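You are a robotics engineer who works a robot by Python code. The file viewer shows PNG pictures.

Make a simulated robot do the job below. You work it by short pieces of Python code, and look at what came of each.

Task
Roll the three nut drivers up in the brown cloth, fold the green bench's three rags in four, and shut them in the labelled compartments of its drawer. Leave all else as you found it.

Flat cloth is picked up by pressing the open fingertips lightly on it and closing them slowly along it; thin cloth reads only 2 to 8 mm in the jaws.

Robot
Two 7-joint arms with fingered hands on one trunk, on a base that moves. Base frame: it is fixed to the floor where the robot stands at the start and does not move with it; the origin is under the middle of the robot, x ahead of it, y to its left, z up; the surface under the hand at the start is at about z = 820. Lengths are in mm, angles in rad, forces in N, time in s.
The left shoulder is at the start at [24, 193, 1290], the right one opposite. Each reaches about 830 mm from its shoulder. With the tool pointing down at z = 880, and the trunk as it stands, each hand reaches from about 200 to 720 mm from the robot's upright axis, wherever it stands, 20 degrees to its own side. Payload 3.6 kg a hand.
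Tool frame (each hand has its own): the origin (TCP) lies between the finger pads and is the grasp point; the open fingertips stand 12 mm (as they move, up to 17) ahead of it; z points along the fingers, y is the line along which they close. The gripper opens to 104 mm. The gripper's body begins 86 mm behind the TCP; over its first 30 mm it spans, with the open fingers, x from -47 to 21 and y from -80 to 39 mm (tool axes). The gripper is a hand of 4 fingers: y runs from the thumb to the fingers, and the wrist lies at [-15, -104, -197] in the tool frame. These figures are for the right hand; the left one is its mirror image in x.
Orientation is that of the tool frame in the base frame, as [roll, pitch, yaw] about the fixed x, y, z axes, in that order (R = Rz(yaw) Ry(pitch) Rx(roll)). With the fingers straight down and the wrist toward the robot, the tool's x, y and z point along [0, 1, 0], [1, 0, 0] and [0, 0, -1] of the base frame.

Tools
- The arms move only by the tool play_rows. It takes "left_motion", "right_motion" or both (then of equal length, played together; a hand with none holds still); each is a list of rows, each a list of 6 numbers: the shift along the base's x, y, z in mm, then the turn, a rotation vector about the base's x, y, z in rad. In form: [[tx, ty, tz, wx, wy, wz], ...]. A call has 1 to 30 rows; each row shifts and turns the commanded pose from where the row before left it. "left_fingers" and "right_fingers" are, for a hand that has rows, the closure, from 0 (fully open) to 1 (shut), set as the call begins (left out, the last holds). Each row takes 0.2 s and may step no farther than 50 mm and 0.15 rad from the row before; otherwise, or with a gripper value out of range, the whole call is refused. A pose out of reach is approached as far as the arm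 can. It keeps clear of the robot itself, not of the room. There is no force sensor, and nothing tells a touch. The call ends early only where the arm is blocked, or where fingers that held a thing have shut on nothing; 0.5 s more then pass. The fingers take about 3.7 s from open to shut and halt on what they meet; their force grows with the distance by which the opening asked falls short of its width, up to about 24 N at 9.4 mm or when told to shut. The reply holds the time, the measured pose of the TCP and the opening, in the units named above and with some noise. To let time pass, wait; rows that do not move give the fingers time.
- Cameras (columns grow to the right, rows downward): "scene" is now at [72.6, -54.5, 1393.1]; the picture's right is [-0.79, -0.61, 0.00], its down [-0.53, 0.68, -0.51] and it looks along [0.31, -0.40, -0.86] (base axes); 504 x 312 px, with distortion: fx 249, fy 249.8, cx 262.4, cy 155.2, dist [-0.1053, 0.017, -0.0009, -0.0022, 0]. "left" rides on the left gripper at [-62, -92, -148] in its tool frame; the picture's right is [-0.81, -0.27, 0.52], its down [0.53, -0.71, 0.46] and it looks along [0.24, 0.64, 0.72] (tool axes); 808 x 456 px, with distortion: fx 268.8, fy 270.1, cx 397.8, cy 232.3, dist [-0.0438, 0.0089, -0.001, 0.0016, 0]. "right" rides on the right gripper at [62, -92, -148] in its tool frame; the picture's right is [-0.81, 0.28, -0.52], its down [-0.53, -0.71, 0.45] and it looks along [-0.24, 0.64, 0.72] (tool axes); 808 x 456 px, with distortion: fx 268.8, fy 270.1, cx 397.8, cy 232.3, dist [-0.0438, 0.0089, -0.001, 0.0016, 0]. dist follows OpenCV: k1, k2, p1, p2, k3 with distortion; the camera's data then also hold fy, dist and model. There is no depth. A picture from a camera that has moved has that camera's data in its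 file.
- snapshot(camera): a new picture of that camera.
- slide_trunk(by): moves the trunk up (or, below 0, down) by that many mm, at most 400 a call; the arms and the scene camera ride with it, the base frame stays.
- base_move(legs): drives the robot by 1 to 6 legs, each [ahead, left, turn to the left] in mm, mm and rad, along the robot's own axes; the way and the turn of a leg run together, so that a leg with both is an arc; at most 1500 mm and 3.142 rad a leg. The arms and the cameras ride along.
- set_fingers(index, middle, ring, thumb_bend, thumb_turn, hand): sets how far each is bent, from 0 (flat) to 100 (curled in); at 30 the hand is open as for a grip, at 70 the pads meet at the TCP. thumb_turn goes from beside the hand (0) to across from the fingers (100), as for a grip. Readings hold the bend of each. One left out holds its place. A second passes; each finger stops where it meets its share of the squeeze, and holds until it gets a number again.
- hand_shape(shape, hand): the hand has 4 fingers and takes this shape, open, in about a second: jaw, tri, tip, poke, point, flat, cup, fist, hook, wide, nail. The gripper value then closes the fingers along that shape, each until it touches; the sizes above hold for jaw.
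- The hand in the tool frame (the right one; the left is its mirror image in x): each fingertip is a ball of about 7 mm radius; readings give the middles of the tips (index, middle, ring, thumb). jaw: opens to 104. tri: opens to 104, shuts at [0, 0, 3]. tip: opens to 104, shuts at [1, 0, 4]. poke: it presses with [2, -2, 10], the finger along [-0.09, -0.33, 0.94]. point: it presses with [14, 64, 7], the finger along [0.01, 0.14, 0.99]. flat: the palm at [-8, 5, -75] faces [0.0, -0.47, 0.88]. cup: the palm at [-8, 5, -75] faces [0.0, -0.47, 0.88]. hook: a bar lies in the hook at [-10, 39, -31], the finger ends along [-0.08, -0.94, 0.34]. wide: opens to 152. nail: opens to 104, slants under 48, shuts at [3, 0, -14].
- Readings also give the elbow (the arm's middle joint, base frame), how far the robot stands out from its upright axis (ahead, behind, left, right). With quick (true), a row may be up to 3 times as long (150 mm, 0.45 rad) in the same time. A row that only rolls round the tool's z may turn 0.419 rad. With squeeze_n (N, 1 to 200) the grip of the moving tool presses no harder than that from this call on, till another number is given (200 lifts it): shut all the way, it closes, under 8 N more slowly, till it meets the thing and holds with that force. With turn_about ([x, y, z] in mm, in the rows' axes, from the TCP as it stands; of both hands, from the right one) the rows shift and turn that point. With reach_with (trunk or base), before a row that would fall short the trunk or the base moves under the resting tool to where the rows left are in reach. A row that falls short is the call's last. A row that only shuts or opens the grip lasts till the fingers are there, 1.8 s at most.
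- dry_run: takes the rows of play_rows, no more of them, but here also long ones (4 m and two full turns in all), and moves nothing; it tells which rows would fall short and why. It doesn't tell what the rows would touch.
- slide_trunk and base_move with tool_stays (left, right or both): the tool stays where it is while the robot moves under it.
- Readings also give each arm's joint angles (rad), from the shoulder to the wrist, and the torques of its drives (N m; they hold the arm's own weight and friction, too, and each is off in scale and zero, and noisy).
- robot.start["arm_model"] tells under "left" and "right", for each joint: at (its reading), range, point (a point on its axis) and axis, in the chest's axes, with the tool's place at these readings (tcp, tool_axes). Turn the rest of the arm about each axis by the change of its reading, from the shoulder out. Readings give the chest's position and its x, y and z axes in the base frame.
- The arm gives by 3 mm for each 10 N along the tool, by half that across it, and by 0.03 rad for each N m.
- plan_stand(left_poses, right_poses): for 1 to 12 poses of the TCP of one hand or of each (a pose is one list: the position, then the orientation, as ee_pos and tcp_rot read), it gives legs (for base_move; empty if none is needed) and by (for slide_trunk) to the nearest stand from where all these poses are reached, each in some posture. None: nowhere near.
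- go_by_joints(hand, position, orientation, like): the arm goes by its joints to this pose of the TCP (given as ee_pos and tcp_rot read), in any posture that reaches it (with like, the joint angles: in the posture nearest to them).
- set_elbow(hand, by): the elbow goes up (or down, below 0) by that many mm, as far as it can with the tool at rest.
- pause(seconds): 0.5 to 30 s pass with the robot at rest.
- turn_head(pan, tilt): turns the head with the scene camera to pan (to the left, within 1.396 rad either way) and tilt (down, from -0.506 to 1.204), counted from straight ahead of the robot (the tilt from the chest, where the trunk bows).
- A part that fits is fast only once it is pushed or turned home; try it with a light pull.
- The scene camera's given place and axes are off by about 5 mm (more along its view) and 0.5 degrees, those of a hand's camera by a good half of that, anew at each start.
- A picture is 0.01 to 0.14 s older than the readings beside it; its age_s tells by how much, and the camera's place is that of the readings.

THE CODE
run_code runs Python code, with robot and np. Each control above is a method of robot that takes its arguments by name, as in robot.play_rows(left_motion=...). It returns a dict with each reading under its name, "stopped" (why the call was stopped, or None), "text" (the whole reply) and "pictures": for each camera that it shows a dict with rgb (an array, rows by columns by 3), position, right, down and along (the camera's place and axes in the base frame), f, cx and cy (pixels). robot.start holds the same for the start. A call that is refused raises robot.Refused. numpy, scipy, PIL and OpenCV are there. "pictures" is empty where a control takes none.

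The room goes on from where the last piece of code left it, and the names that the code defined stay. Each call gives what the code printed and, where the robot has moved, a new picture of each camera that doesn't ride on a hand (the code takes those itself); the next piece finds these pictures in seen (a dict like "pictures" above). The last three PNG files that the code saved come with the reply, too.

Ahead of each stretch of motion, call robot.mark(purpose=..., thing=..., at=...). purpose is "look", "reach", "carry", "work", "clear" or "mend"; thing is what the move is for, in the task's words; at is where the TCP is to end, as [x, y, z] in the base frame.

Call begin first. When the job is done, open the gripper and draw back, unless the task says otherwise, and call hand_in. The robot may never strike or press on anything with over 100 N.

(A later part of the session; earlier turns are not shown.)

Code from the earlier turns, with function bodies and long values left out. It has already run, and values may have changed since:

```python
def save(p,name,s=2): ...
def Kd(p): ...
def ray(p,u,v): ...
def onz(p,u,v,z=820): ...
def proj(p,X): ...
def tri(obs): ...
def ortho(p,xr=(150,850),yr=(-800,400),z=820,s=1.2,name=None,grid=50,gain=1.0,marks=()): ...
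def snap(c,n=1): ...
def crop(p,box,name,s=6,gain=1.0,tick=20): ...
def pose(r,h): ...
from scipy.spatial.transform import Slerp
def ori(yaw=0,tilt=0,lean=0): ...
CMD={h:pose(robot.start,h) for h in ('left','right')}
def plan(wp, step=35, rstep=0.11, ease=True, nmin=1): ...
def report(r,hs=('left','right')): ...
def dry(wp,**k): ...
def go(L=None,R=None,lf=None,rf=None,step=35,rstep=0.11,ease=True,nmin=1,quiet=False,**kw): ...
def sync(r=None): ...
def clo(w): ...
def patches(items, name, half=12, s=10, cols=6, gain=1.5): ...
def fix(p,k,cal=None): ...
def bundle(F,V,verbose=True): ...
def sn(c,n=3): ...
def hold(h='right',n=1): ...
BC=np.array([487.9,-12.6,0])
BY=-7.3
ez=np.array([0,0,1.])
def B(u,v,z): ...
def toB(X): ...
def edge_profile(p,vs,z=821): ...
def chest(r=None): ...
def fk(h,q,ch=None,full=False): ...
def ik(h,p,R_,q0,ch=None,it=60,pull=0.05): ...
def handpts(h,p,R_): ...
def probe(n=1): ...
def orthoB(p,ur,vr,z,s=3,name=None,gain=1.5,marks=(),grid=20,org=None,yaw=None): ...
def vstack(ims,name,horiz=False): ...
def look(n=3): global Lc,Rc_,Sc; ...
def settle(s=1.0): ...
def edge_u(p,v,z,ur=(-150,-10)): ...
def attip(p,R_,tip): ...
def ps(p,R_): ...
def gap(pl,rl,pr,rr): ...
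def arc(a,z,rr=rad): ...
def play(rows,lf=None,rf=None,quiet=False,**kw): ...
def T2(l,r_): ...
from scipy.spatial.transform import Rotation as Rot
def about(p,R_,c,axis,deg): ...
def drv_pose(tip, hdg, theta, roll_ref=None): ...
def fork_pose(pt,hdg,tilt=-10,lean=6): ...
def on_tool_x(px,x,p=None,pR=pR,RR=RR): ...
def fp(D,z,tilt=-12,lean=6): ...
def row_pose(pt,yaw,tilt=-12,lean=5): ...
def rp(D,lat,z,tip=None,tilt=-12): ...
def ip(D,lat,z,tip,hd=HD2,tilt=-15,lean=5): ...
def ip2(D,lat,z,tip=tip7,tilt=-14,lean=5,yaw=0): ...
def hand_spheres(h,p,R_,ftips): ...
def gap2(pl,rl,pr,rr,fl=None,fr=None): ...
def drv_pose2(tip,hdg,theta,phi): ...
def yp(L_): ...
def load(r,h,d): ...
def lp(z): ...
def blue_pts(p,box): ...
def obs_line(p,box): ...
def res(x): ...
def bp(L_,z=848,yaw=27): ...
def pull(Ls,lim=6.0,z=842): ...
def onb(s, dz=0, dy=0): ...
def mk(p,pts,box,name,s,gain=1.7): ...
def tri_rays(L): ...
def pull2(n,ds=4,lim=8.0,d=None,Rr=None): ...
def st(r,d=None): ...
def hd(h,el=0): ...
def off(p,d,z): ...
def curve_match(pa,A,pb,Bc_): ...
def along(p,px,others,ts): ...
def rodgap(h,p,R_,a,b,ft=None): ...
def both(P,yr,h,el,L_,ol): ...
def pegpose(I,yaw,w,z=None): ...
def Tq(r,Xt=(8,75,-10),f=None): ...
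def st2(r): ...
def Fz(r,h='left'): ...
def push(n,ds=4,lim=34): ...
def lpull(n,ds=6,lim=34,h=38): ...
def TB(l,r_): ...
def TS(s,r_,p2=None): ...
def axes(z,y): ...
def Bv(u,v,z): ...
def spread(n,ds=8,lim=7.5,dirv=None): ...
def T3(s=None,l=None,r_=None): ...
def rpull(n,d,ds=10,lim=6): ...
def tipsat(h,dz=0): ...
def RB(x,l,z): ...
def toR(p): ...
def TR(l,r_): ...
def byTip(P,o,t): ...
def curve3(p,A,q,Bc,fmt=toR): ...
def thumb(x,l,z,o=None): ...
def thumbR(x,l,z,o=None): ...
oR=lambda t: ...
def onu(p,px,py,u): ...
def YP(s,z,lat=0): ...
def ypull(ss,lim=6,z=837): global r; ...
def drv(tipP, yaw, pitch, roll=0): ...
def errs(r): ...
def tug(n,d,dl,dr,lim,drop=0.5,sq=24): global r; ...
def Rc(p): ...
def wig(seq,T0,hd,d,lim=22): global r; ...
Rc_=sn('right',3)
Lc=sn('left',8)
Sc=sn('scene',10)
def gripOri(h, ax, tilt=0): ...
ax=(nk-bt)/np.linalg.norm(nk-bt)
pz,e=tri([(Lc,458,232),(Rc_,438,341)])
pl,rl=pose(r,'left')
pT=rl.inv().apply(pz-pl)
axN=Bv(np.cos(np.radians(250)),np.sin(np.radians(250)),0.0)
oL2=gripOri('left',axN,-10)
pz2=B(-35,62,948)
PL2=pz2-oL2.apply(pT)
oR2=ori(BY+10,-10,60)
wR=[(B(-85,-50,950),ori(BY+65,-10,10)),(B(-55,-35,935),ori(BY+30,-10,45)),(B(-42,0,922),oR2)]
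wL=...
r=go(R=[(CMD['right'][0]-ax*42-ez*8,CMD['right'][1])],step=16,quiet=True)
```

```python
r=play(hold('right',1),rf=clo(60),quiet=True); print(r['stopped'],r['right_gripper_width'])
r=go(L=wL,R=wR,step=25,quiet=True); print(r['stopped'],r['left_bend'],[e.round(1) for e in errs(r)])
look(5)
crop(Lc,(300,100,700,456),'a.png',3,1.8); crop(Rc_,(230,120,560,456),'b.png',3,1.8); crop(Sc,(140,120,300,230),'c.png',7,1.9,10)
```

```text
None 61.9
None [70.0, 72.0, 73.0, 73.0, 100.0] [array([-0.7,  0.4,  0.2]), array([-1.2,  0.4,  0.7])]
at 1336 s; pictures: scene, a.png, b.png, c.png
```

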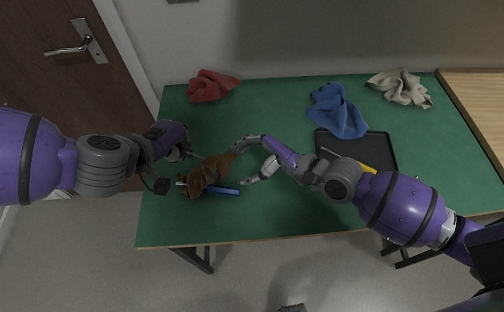

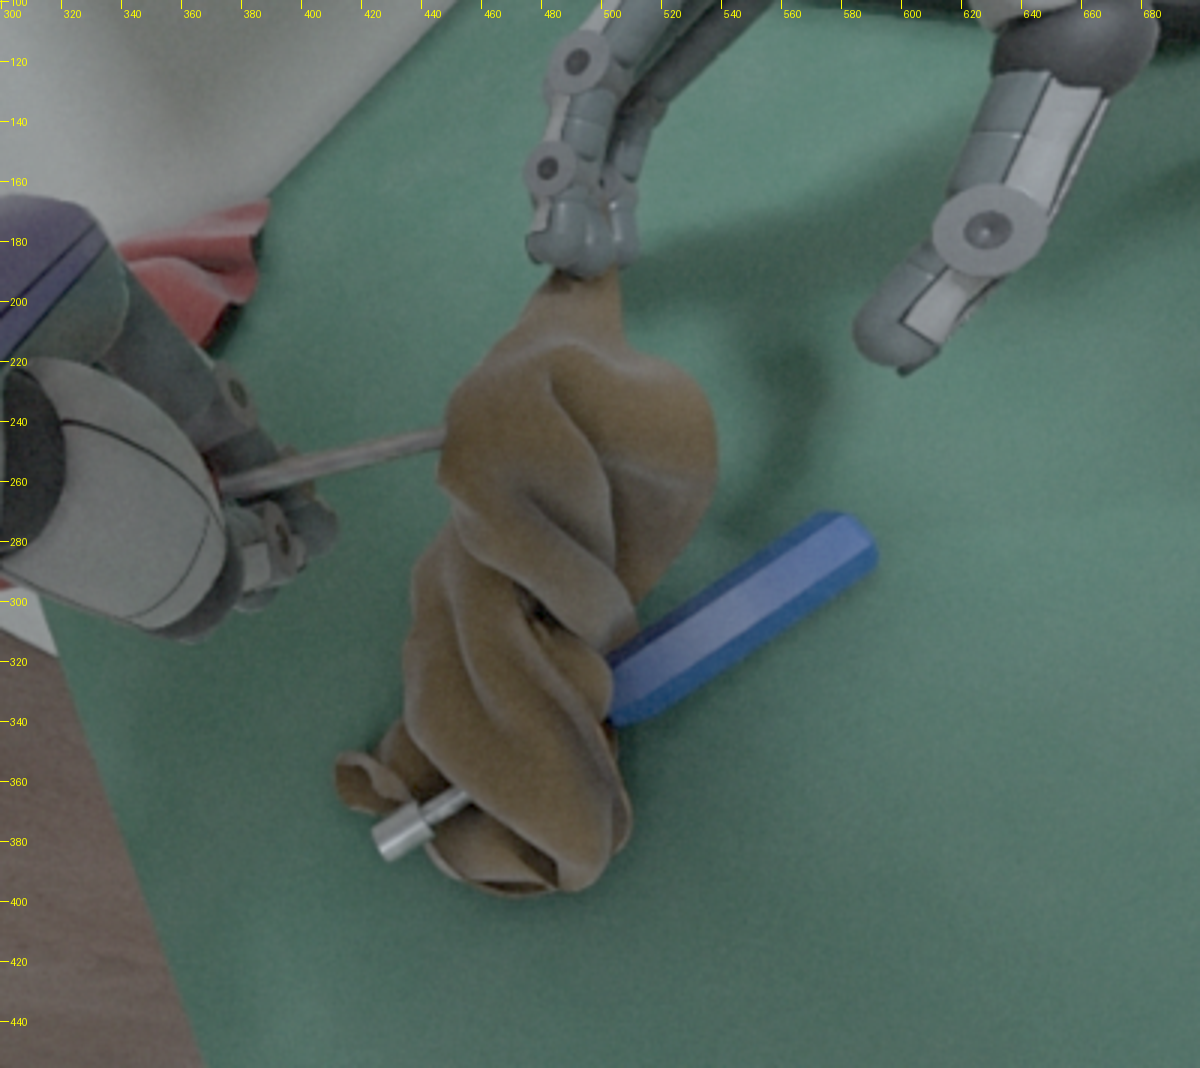

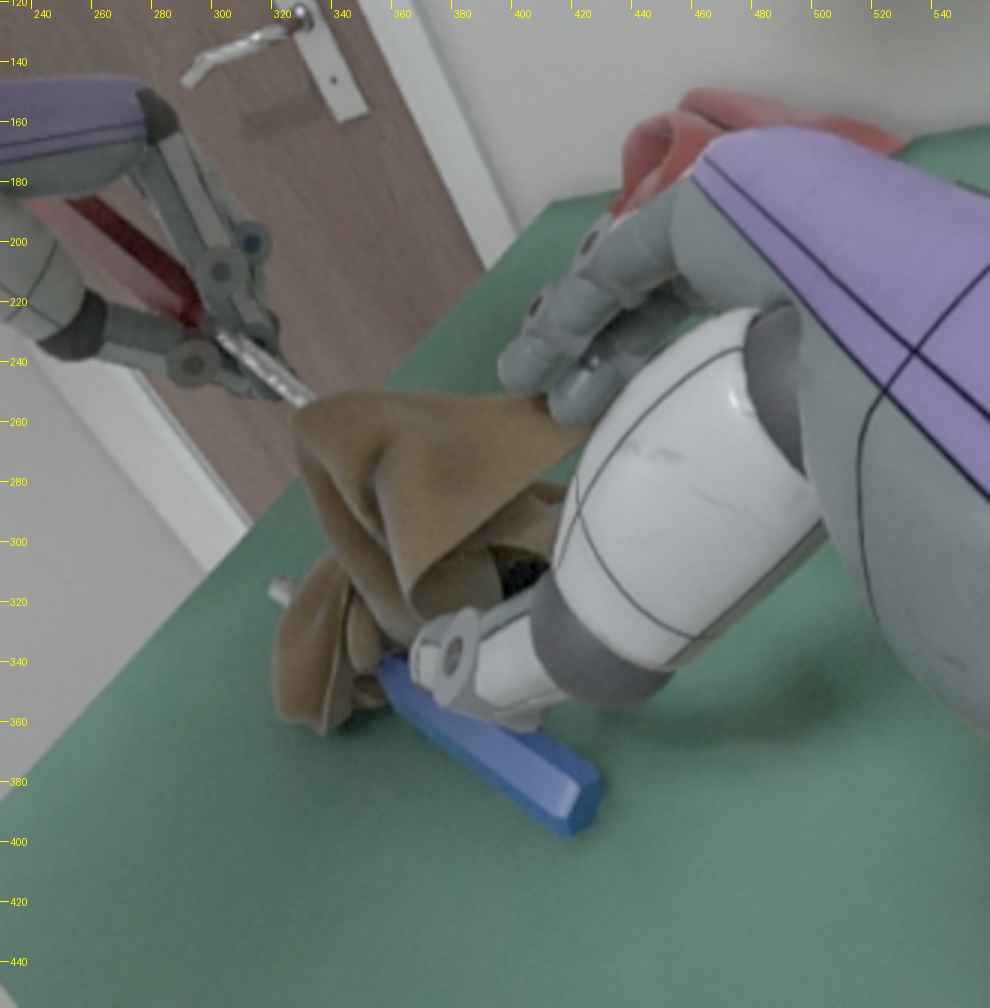

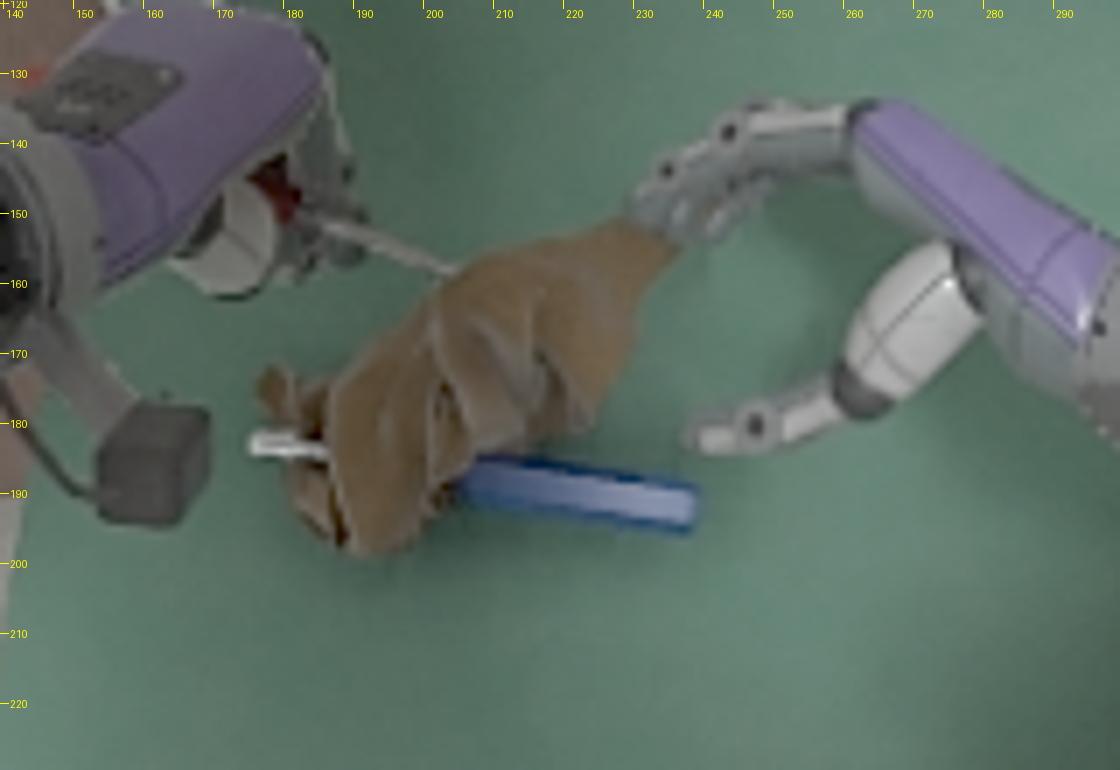

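```python
print('pierce',T3((205,158.5),(448,245),(333,254)))
print('neck',T3((181,148.5),(373,261),(297,226)))
print('fold tip',T3((223,180.5),(537,262),(368,316)))
print('blue neck',T3((205,187),(500,331),(357,343)))
print('blue butt',T3((239,192),(588,277),(423,390)))
print('blue tip',T3((175,183),(427,379),(321,316)))
print('rope near edge'); _=curve3(Rc_,[(329,262),(333,285),(343,308),(358,330)],Sc,[(203,162),(201,167),(203,175),(207,183),(213,185)],fmt=toB)
print('rope far edge'); _=curve3(Sc,[(200,164),(194,170),(188,176)],Lc,[(447,262),(450,272),(438,292),(434,320),(437,343)],fmt=toB)
print([toB(t).round() for t in tipsat('right')])
```

```text
pierce (array([-34.,  70., 939.]), array([1.7, 0.8, 1.3]), 47)
neck (array([-24., 114., 965.]), array([2.3, 1.9, 3.2]), 26)
fold tip (array([-63.,  36., 895.]), array([3.2, 0.8, 4. ]), 101)
blue neck (array([-56.,  87., 843.]), array([1.3, 2. , 3.2]), 106)
blue butt (array([-71.,   4., 833.]), array([2.2, 0.3, 2. ]), 162)
blue tip (array([-42., 160., 847.]), array([1.9, 2.8, 2.9]), 104)
rope near edge
(329, 262) [(array([-40.,  75., 933.]), array([203., 163.]))]
(333, 285) [(array([-47.,  81., 911.]), array([202., 171.]))]
(343, 308) [(array([-51.,  81., 887.]), array([204., 177.]))]
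(358, 330) [(array([-54.,  76., 861.]), array([208., 183.]))]
rope far edge
(200, 164) [(array([-40.,  82., 928.]), array([449., 269.])), (array([-37.,  83., 922.]), array([450., 272.])), (array([-30.,  86., 912.]), array([447., 277.])), (array([-26.,  88., 906.]), array([446., 279.])), (array([ 16., 106., 840.]), array([437., 299.])), (array([ 27., 110., 822.]), array([436., 303.])), (array([ 57., 123., 771.]), array([435., 312.]))]
(194, 170) [(array([ 32., 136., 782.]), array([435., 330.]))]
(188, 176) [(array([-18., 134., 840.]), array([437., 343.]))]
[array([ -8.,  13., 932.]), array([ -5.,   4., 917.]), array([  2.,  -6., 904.]), array([-80.,  -3., 914.])]
at 1336 s; pictures: none, as the robot has not moved
```

```python
Pg=B(-39,63,896)
robot.mark(purpose='mend',thing='brown cloth (hold under the red socket)',at=Pg.tolist())
print(gap2(*CMD['left'],Pg,oR2))
r=go(R=[(B(-41,25,905),oR2),(Pg,oR2)],rf=clo(74),step=16,quiet=True); print(r['stopped'],[e.round(1) for e in errs(r)])
r=play(hold('right',4),rf=clo(22),squeeze_n=7,quiet=True); print(r['right_gripper_width'],r['right_bend'])
look(4)
crop(Lc,(300,100,700,456),'a.png',3,1.8); crop(Rc_,(230,120,560,456),'b.png',3,1.8)
```

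```text
(np.float64(34.5), 0, 0)
None [array([-0.8,  0.5,  0.4]), array([-0.9,  0.1, -0.5])]
17.6 [66.0, 66.0, 69.0, 62.0, 100.0]
at 1340 s; pictures: scene, a.png, b.png
```

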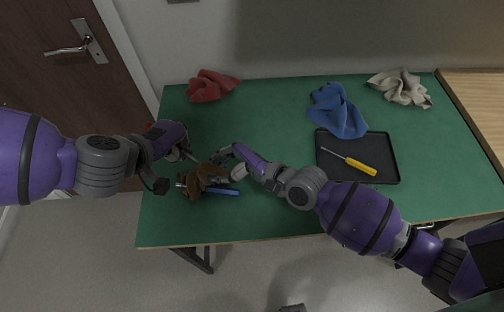

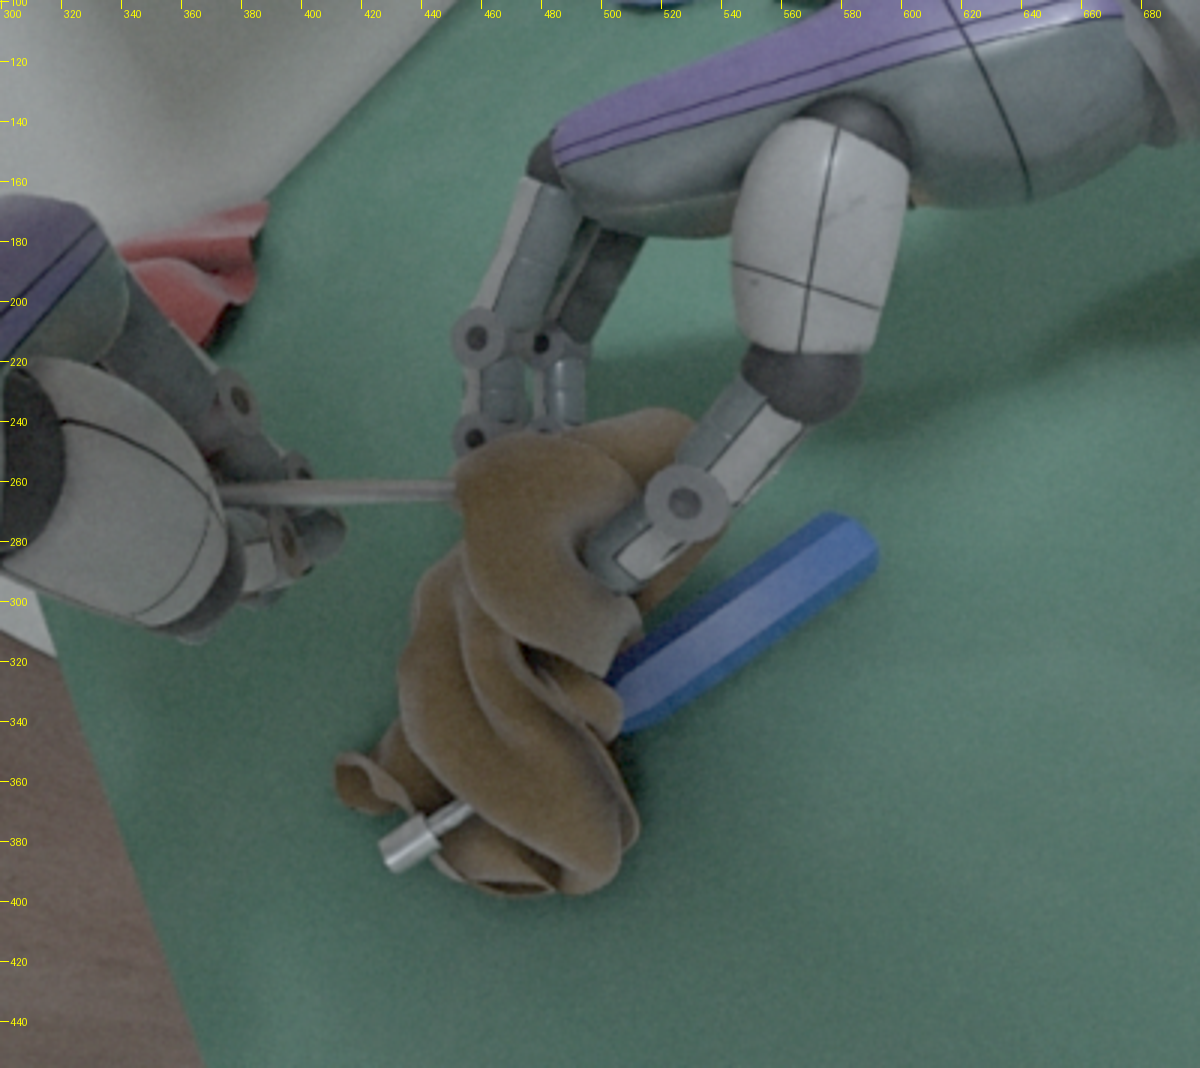

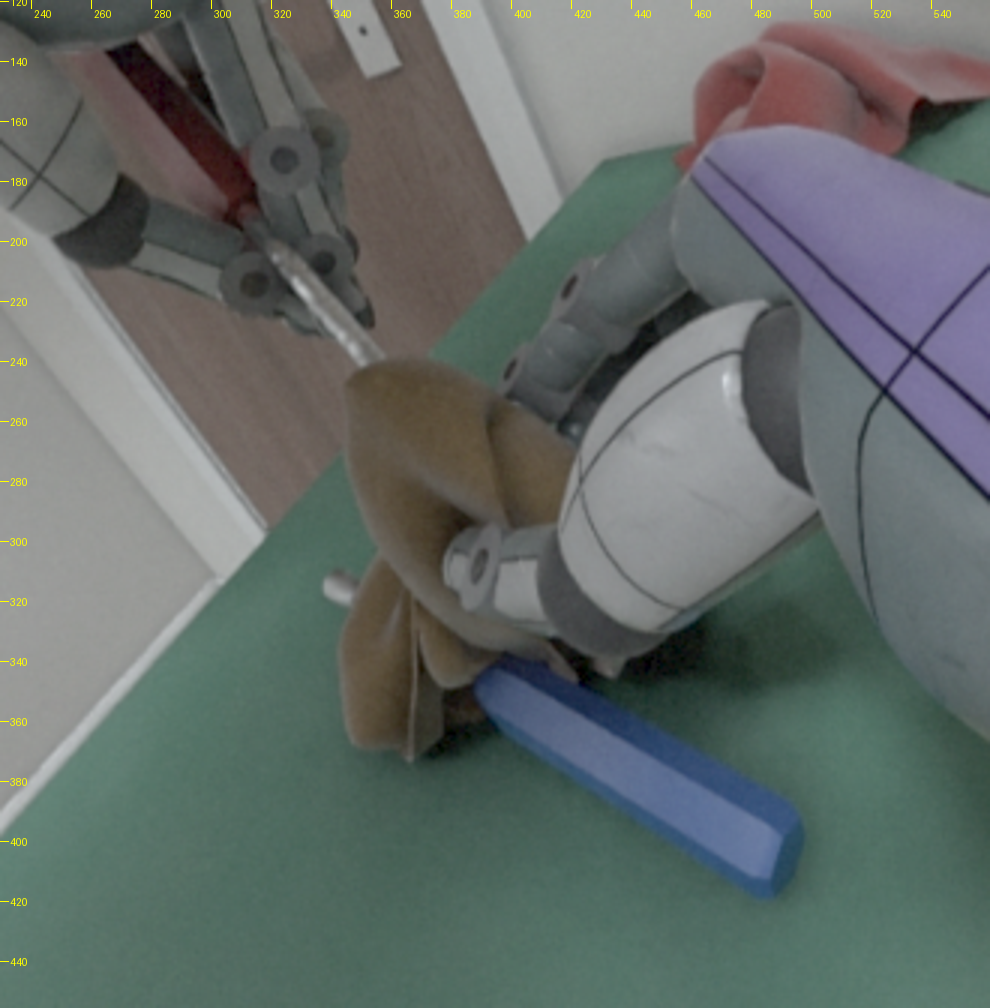

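```python
r=play(hold('right',2),rf=1,squeeze_n=24,quiet=True); print(r['right_gripper_width'],r['right_bend'],r['right_fingertips'])
G=B(-24,114,960); dd=Bv(-0.22,-0.9,-0.38); dd/=np.linalg.norm(dd)
robot.mark(purpose='mend',thing='red nut driver (draw it out of the cloth)',at=(G+dd*140).tolist())
r=go(R=[(G+dd*95,ori(BY+2,-10,50))],step=10,quiet=True); print(r['stopped'],r['right_gripper_width'],[e.round(1) for e in errs(r)])
tug(5,-dd,3,3,20,drop=0.6)
print(r['right_fingertips'],r['left_fingertips'])
look(4)
crop(Lc,(300,100,700,456),'a.png',3,1.8); crop(Rc_,(230,120,560,456),'b.png',3,1.8)
```

```text
6.7 [70.0, 70.0, 71.0, 67.0, 100.0] [[5.9, 7.8, 2.9], [-10.9, 8.7, 3.5], [-28.1, 5.2, -0.3], [1.4, -6.3, 0.1]]
None 0.6 [array([-1.4, -0.8,  0. ]), array([-0.6,  0.7,  0.2])]
0 e 4.9 0.3 [66.0, 71.0, 72.0, 69.0] [70.0, 72.0, 73.0, 71.0] None
1 e 7.8 0.3 [65.0, 71.0, 72.0, 69.0] [70.0, 72.0, 73.0, 71.0] None
2 e 10.2 0.0 [64.0, 71.0, 72.0, 69.0] [70.0, 72.0, 73.0, 71.0] None
3 e 11.4 0.0 [63.0, 71.0, 72.0, 70.0] [70.0, 72.0, 73.0, 71.0] None
4 e 11.6 0.0 [62.0, 73.0, 72.0, 74.0] [70.0, 72.0, 73.0, 71.0] None
[[5.2, 12.7, 5.1], [-10.8, -1.5, 0.9], [-28.2, -0.3, 1.3], [9.7, 0.0, -0.3]] [[-6.5, 2.6, 4.4], [11.1, -2.7, 2.5], [26.1, -3.1, -1.7], [0.1, 3.0, 0.9]]
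at 1347 s; pictures: scene, a.png, b.png
```

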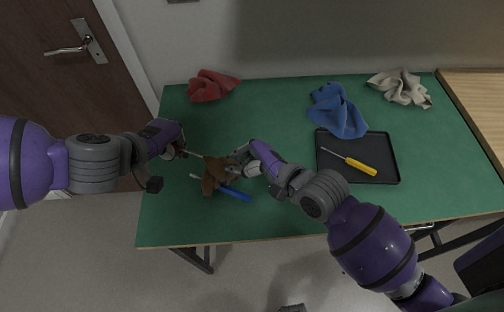

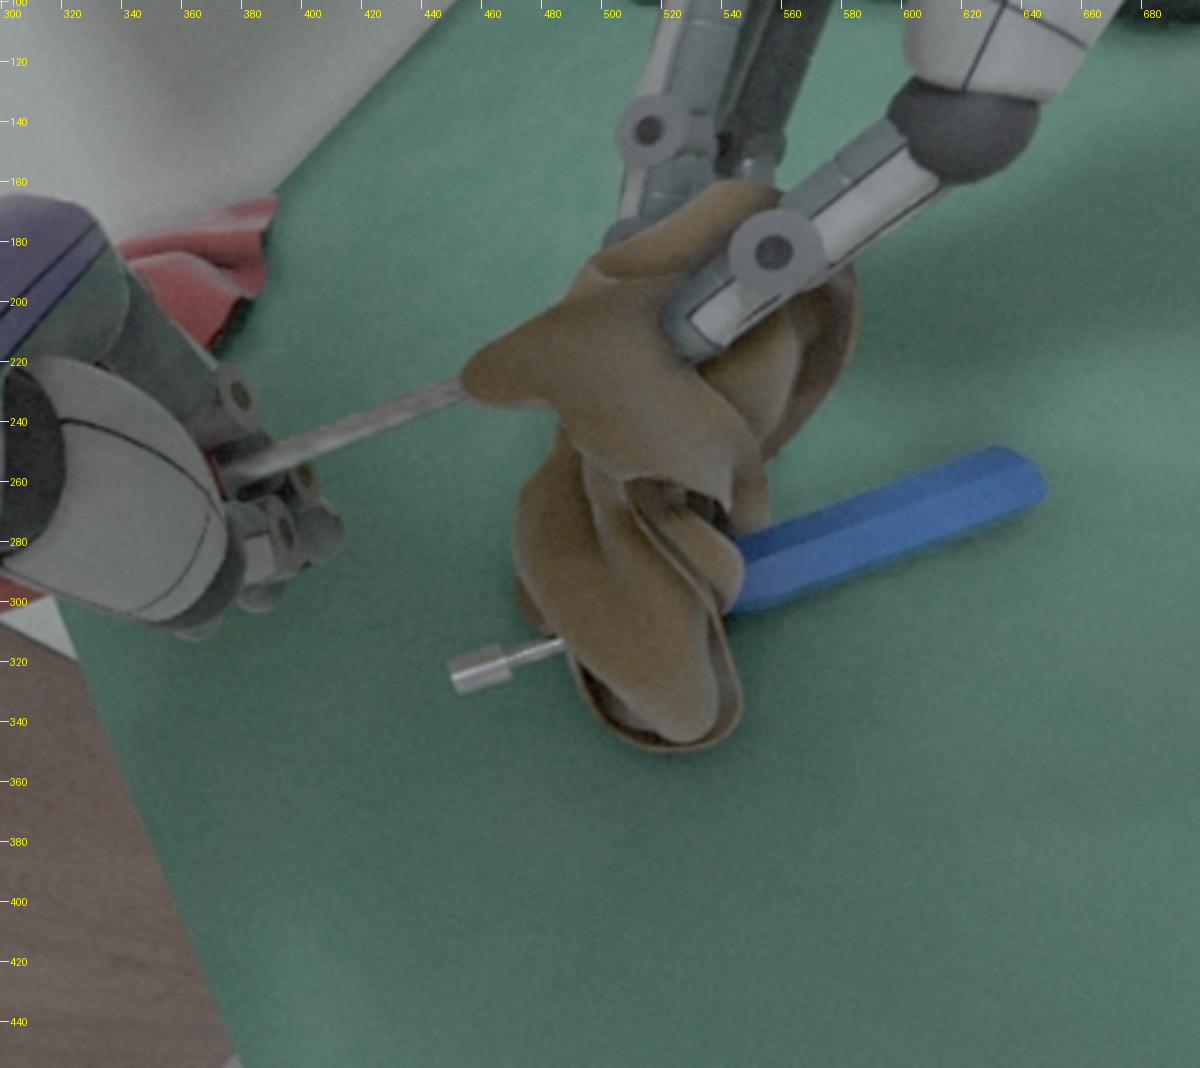

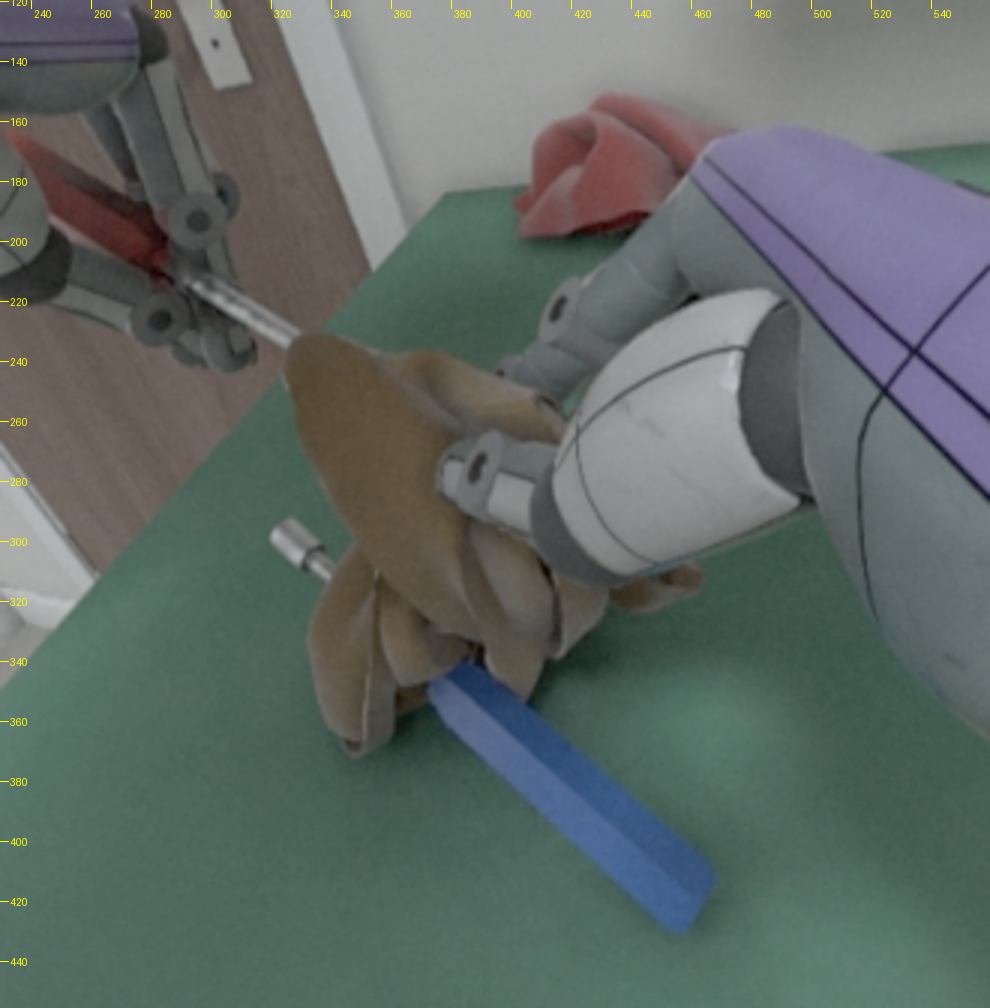

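```python
pl,rl=CMD['left']; pr,rr=CMD['right']
gT=np.array([-2,3,-17.]) # where the shaft lies in the left hand
print(toB(pl+rl.apply(gT)).round(),toB(pr).round(),np.linalg.norm(pl+rl.apply(gT)-pr))
d2=Bv(-0.22,-0.95,0.2); d2/=np.linalg.norm(d2)
oL3=gripOri('left',Bv(-0.22,-0.9,0.42)/np.linalg.norm([0.22,0.9,0.42]),-10)
G3=B(-20,125,932); PL3=G3-oL3.apply(gT); PR3=G3+d2*105
for psi,tl,ln in [(0,-10,78),(-10,0,78),(-10,-15,78)]:
    o=ori(BY+psi,tl,ln); print(toB(BC+o.apply([0,0,1])).round(2),toB(BC-d2).round(2),gap2(PL3,oL3,PR3,o))
    dry({'left':[(PL3,oL3),(PL3-d2*25,oL3)],'right':[(PR3,o),(PR3+d2*40,o)]})
```

```text
[-20. 127. 963.] [-48.  15. 918.] 124.07814290575709
[ 0.04  0.98 -0.2 ] [ 0.22  0.95 -0.2 ] (np.float64(77.1), 1, 0)
dry 7 every row is in reach
left fingertips at the last pose, as now bent (base frame): [[490.0, 124.0, 910.0], [492.0, 141.0, 903.0], [496.0, 156.0, 901.0], [493.0, 132.0, 911.0]]
right fingertips at the last pose, as now bent (base frame): [[446.0, -12.0, 970.0], [433.0, -20.0, 952.0], [438.0, -25.0, 934.0], [432.0, -17.0, 971.0]]
[ 0.17  0.96 -0.21] [ 0.22  0.95 -0.2 ] (np.float64(78.3), 1, 0)
dry 7 every row is in reach
left fingertips at the last pose, as now bent (base frame): [[490.0, 124.0, 910.0], [492.0, 141.0, 903.0], [496.0, 156.0, 901.0], [493.0, 132.0, 911.0]]
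right fingertips at the last pose, as now bent (base frame): [[449.0, -15.0, 968.0], [432.0, -19.0, 952.0], [432.0, -24.0, 934.0], [434.0, -17.0, 971.0]]
[ 0.22  0.95 -0.2 ] [ 0.22  0.95 -0.2 ] (np.float64(79.2), 1, 0)
dry 7 every row is in reach
left fingertips at the last pose, as now bent (base frame): [[490.0, 124.0, 910.0], [492.0, 141.0, 903.0], [496.0, 156.0, 901.0], [493.0, 132.0, 911.0]]
right fingertips at the last pose, as now bent (base frame): [[447.0, -14.0, 971.0], [434.0, -20.0, 952.0], [439.0, -26.0, 935.0], [432.0, -16.0, 971.0]]
at 1347 s; pictures: scene
```

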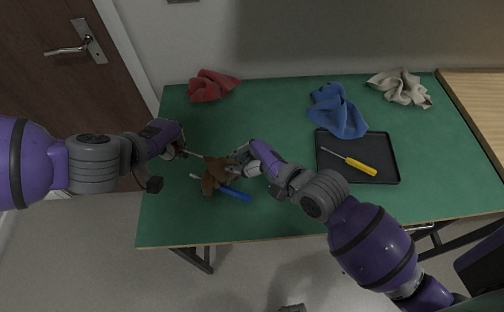

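```python
oR3=ori(BY-10,-15,78)
Gm=(pl+rl.apply(gT))*0.6+G3*0.4; oLm=Slerp([0,1],Rot.concatenate([rl,oL3]))(0.4); oRm=Slerp([0,1],Rot.concatenate([rr,oR3]))(0.4)
dm=(pr-(pl+rl.apply(gT)))/124*0.6+d2*0.4; dm/=np.linalg.norm(dm)
r=go(L=[(Gm-oLm.apply(gT),oLm),(PL3,oL3)],R=[(Gm+dm*104,oRm),(G3+d2*104,oR3)],step=12,quiet=True)
print(r['stopped'],[e.round(1) for e in errs(r)],r['right_bend'],r['right_fingertips'],r['left_bend'])
look(4)
crop(Lc,(300,60,700,420),'a.png',3,1.8); crop(Rc_,(230,120,560,456),'b.png',3,1.8)
```

```text
None [array([-1.3, -3.4,  1.7]), array([-1.5,  2.9, -2.3])] [62.0, 73.0, 72.0, 73.0, 98.0] [[6.4, 11.8, 5.7], [-9.9, -3.4, 0.1], [-28.2, -0.3, 1.3], [8.6, -0.5, 1.2]] [71.0, 72.0, 73.0, 71.0, 100.0]
at 1350 s; pictures: scene, a.png, b.png
```

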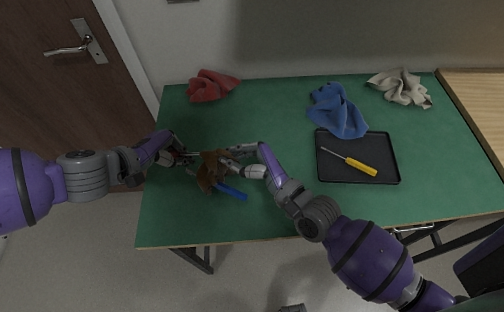

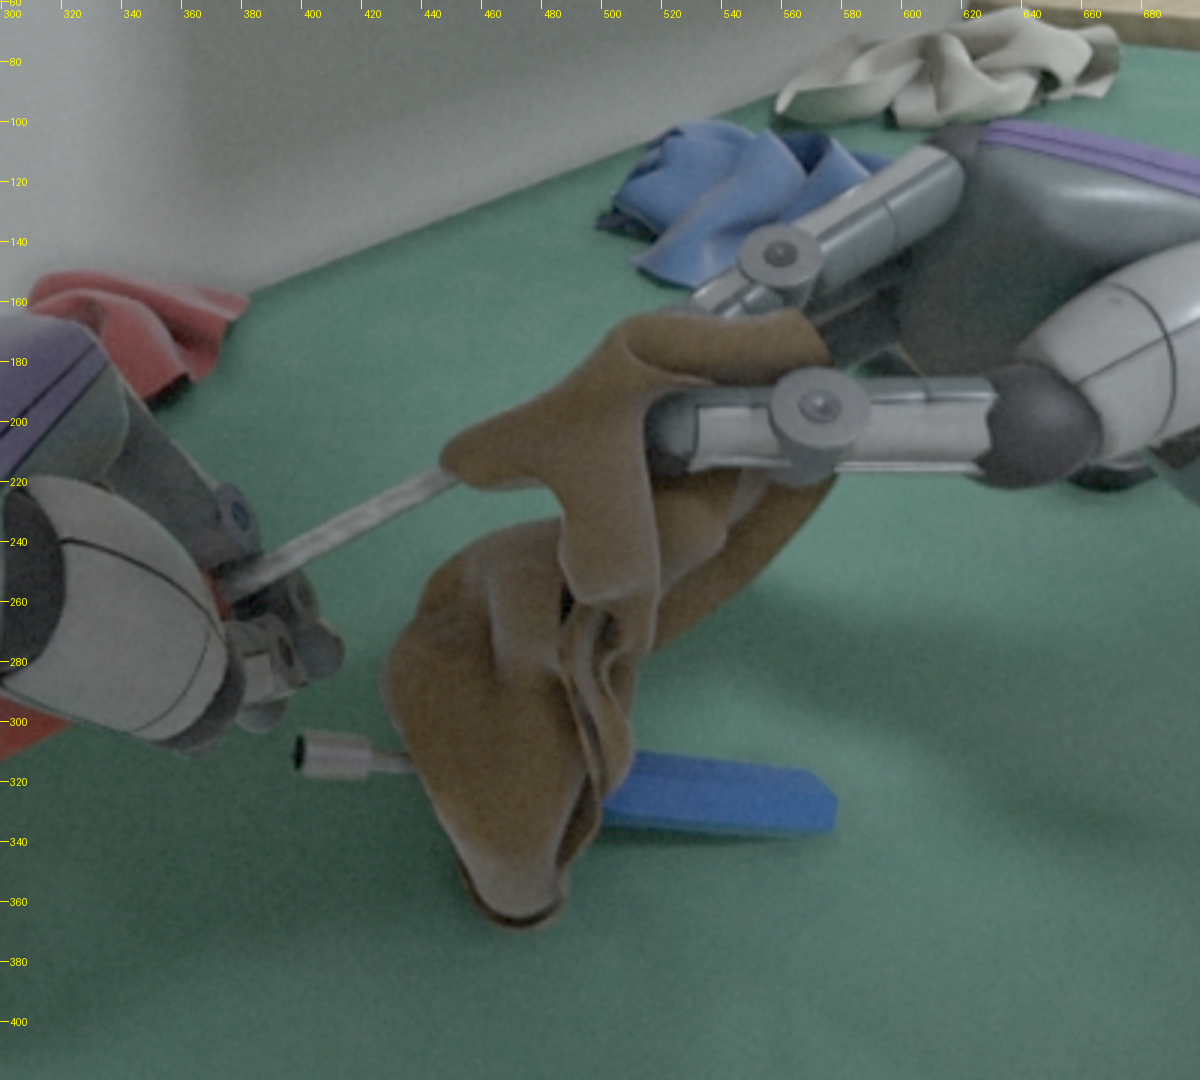

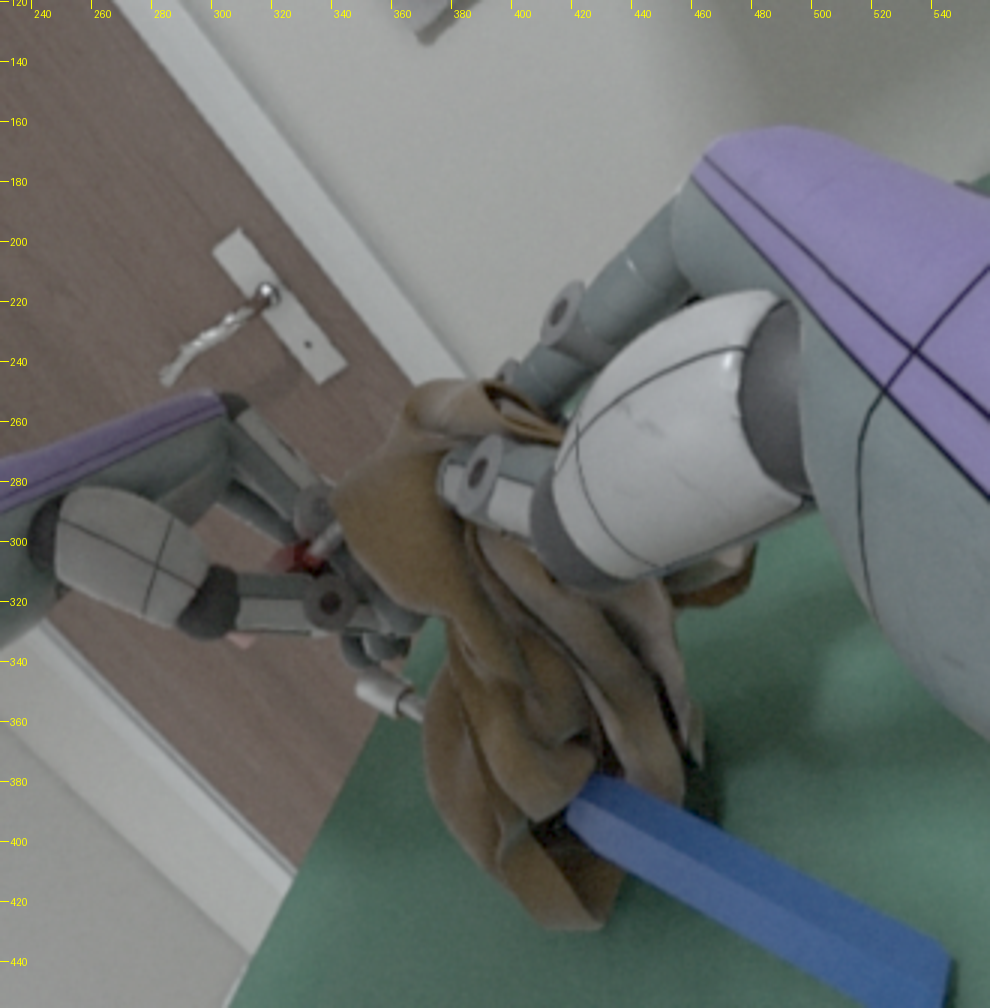

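```python
d3=Bv(-0.18,-0.93,0.3); d3/=np.linalg.norm(d3)
tug(8,-d3,3,3,24,drop=0.7)
print(r['right_fingertips'],r['left_fingertips'])
look(4)
crop(Lc,(300,60,700,420),'a.png',3,1.8); crop(Rc_,(230,120,560,456),'b.png',3,1.8)
```

```text
0 e 10.1 0.0 [62.0, 73.0, 72.0, 73.0] [70.0, 72.0, 73.0, 71.0] None
1 e 13.1 0.0 [62.0, 73.0, 72.0, 73.0] [70.0, 72.0, 73.0, 71.0] None
2 e 17.1 0.0 [62.0, 73.0, 72.0, 73.0] [70.0, 72.0, 73.0, 71.0] None
3 e 20.7 0.0 [62.0, 73.0, 72.0, 73.0] [70.0, 72.0, 73.0, 71.0] None
4 e 24.5 0.0 [62.0, 73.0, 72.0, 73.0] [70.0, 72.0, 73.0, 71.0] None
[[6.4, 11.8, 5.7], [-9.9, -3.4, 0.1], [-28.2, -0.3, 1.3], [9.7, -2.0, 0.6]] [[-8.2, 0.9, 3.7], [11.1, -2.7, 2.5], [26.1, -3.1, -1.7], [-0.4, 3.6, -0.6]]
at 1353 s; pictures: scene, a.png, b.png
```

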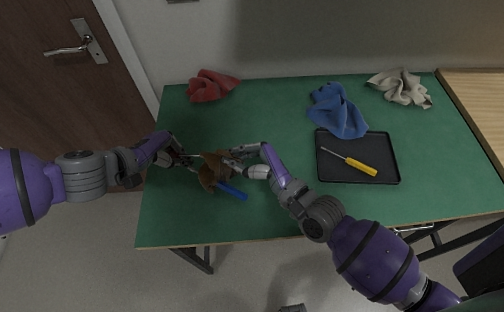

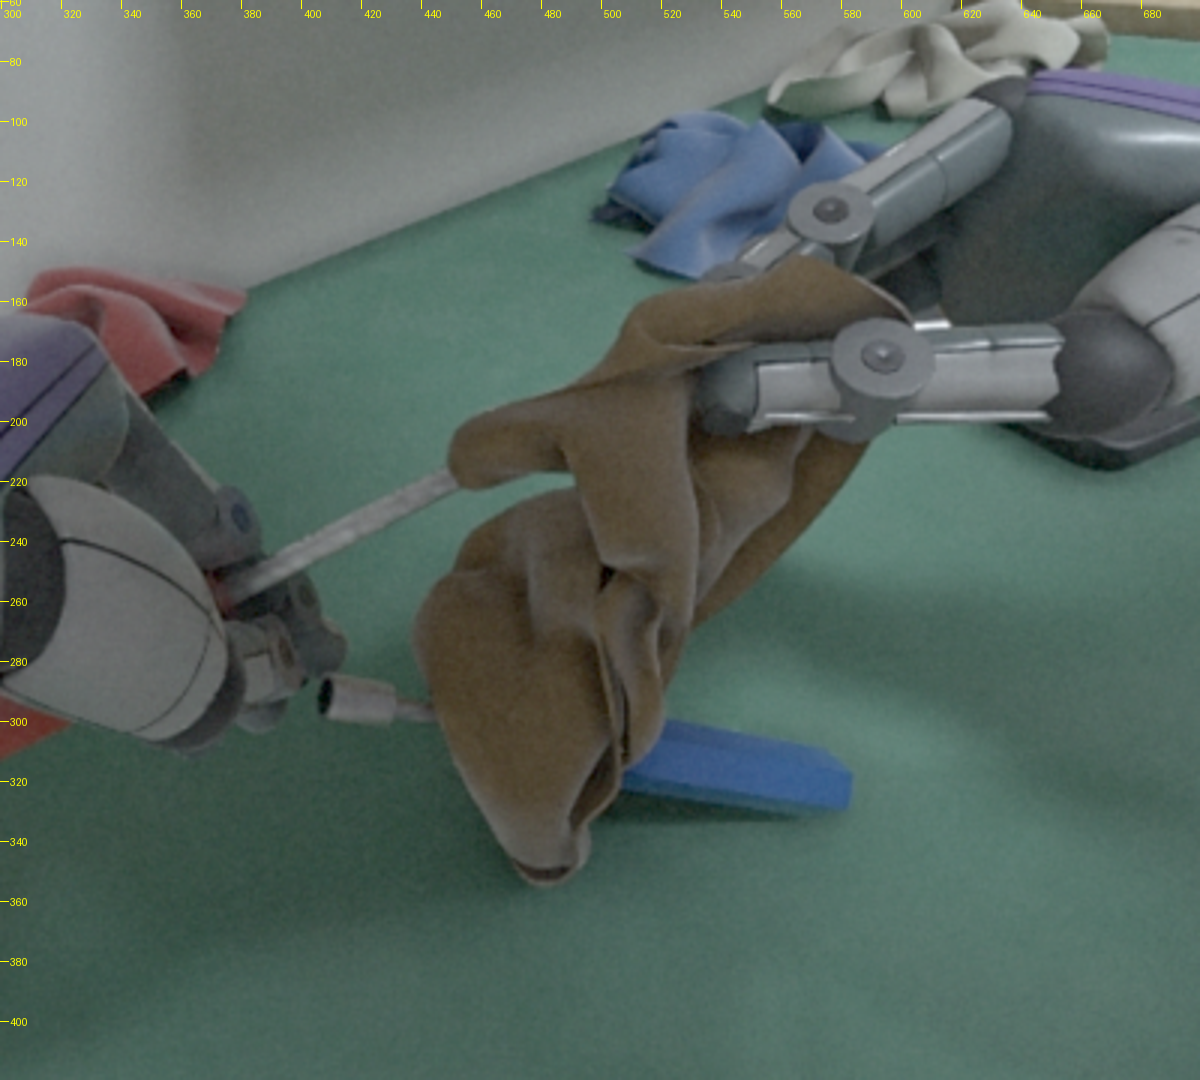

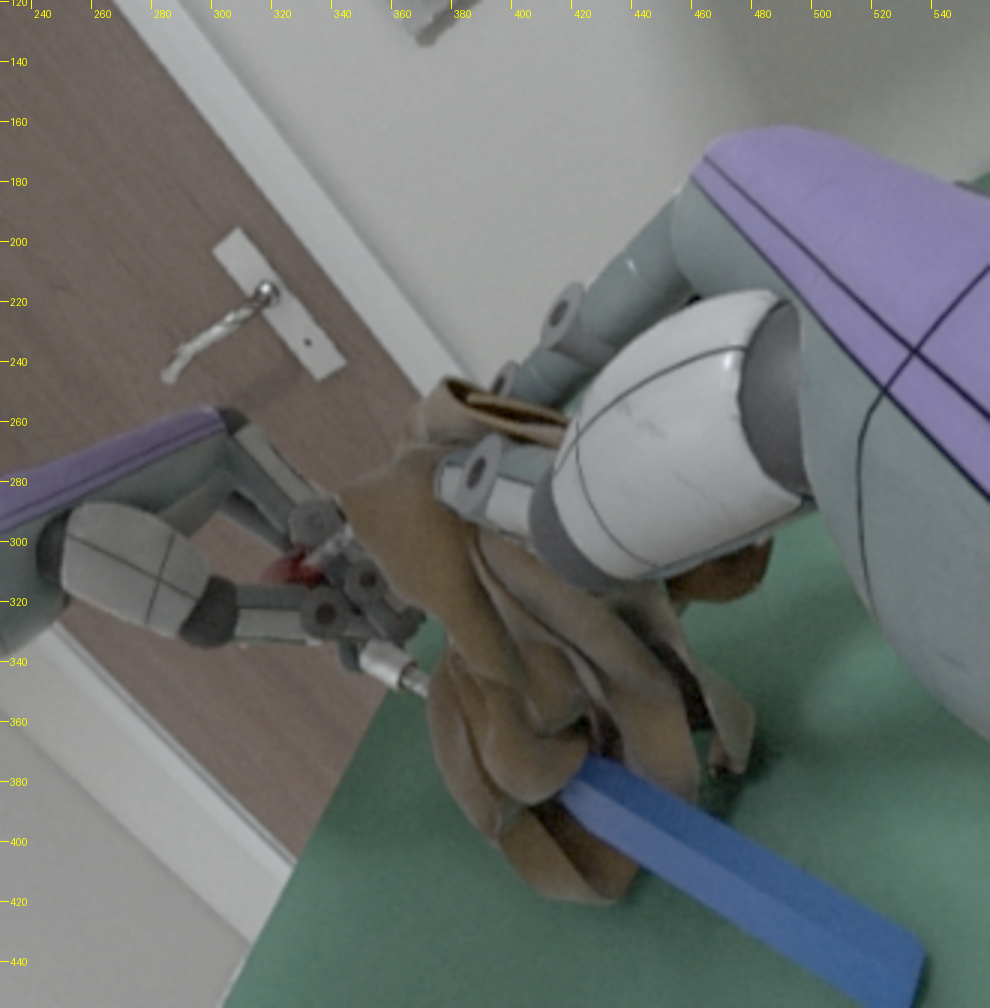

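```python
print([e.round(1) for e in errs(r)])
tug(5,-d3,1.6,1.6,33,drop=0.7)
print([e.round(1) for e in errs(r)],r['left_joint torques'],r['right_joint torques'])
look(4)
crop(Lc,(300,60,700,420),'a.png',3,1.8)
```

```text
[array([ -4.5, -13. ,   2.3]), array([-2.2, 10.5, -4.5])]
0 e 21.5 0.0 [63.0, 74.0, 72.0, 74.0] [70.0, 72.0, 73.0, 71.0] None
1 e 23.4 0.0 [62.0, 74.0, 72.0, 74.0] [70.0, 72.0, 73.0, 71.0] None
2 e 25.4 0.0 [62.0, 74.0, 72.0, 74.0] [70.0, 72.0, 73.0, 71.0] None
3 e 27.5 0.0 [62.0, 74.0, 72.0, 74.0] [70.0, 72.0, 73.0, 71.0] None
4 e 26.2 0.0 [61.0, 73.0, 72.0, 74.0] [70.0, 72.0, 73.0, 71.0] None
[array([ -4.8, -13.7,   2.1]), array([-2. , 11.9, -3.6])] [11.62, 13.4, 4.51, -11.55, -0.08, -5.3, -0.49] [2.05, 8.1, 7.55, 7.18, 0.42, 3.94, 0.33]
at 1356 s; pictures: scene, a.png
```

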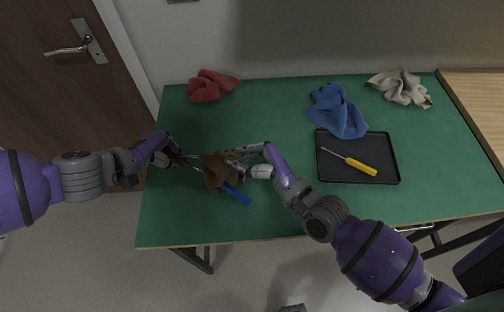

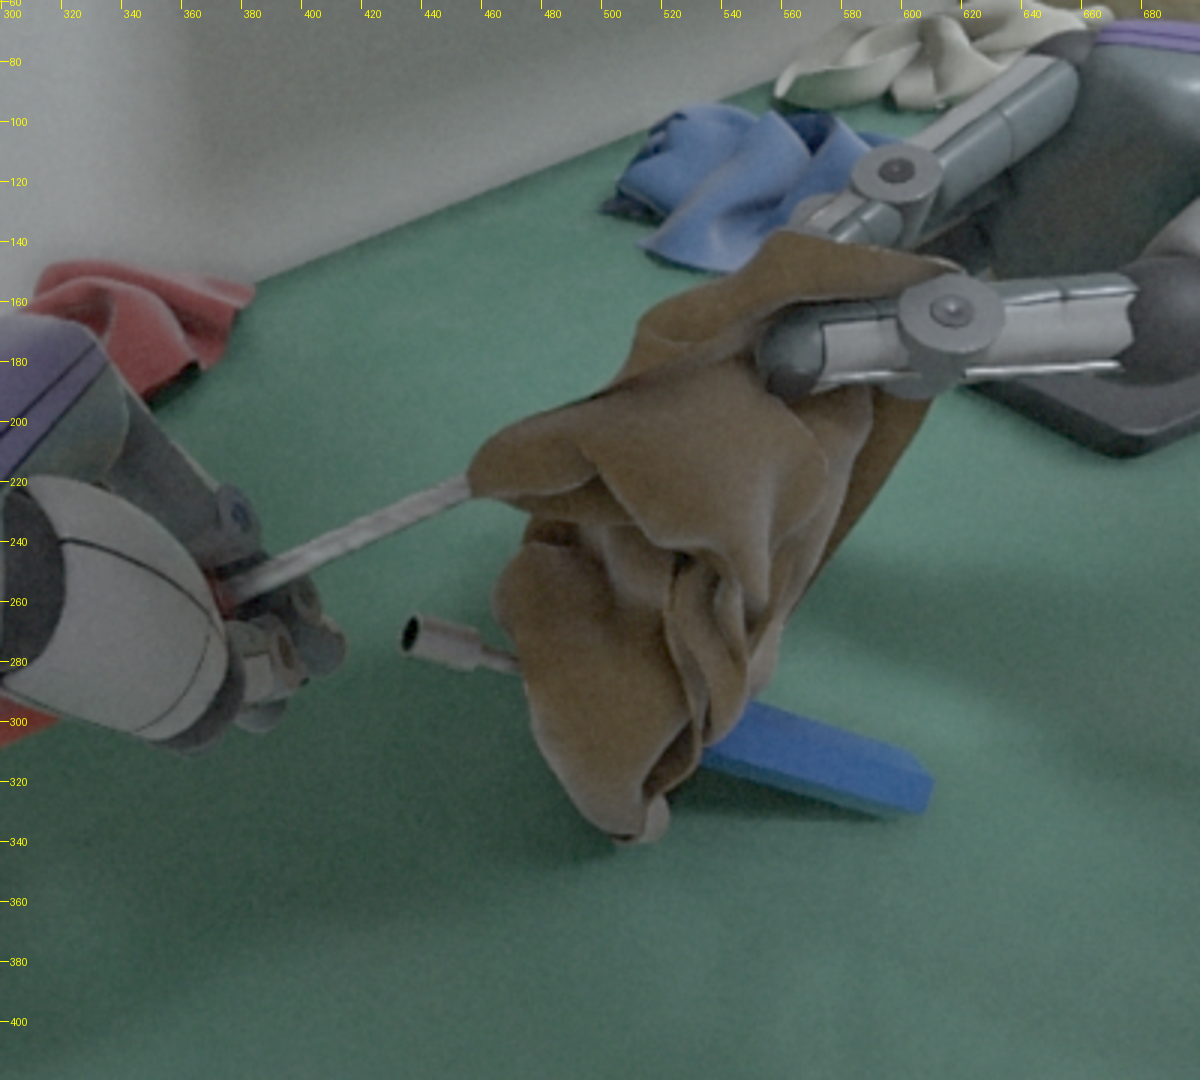

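```python
tug(5,-d3,1.2,2.0,34,drop=0.6)
print([e.round(1) for e in errs(r)],r['left_joint torques'][5])
look(4)
crop(Lc,(300,60,700,420),'a.png',3,1.8)
```

```text
0 e 20.7 0.0 [62.0, 74.0, 72.0, 74.0] [70.0, 72.0, 73.0, 71.0] None
1 e 23.2 0.0 [62.0, 74.0, 72.0, 74.0] [70.0, 72.0, 73.0, 71.0] None
2 e 25.1 0.0 [63.0, 74.0, 72.0, 74.0] [70.0, 72.0, 73.0, 71.0] None
3 e 27.3 0.0 [63.0, 74.0, 72.0, 74.0] [70.0, 72.0, 73.0, 71.0] None
4 e 29.9 0.0 [63.0, 74.0, 72.0, 74.0] [70.0, 72.0, 73.0, 71.0] None
[array([ -4.7, -15.7,   2.6]), array([-2.1, 13.7, -3.8])] -6.09
at 1362 s; pictures: scene, a.png
```

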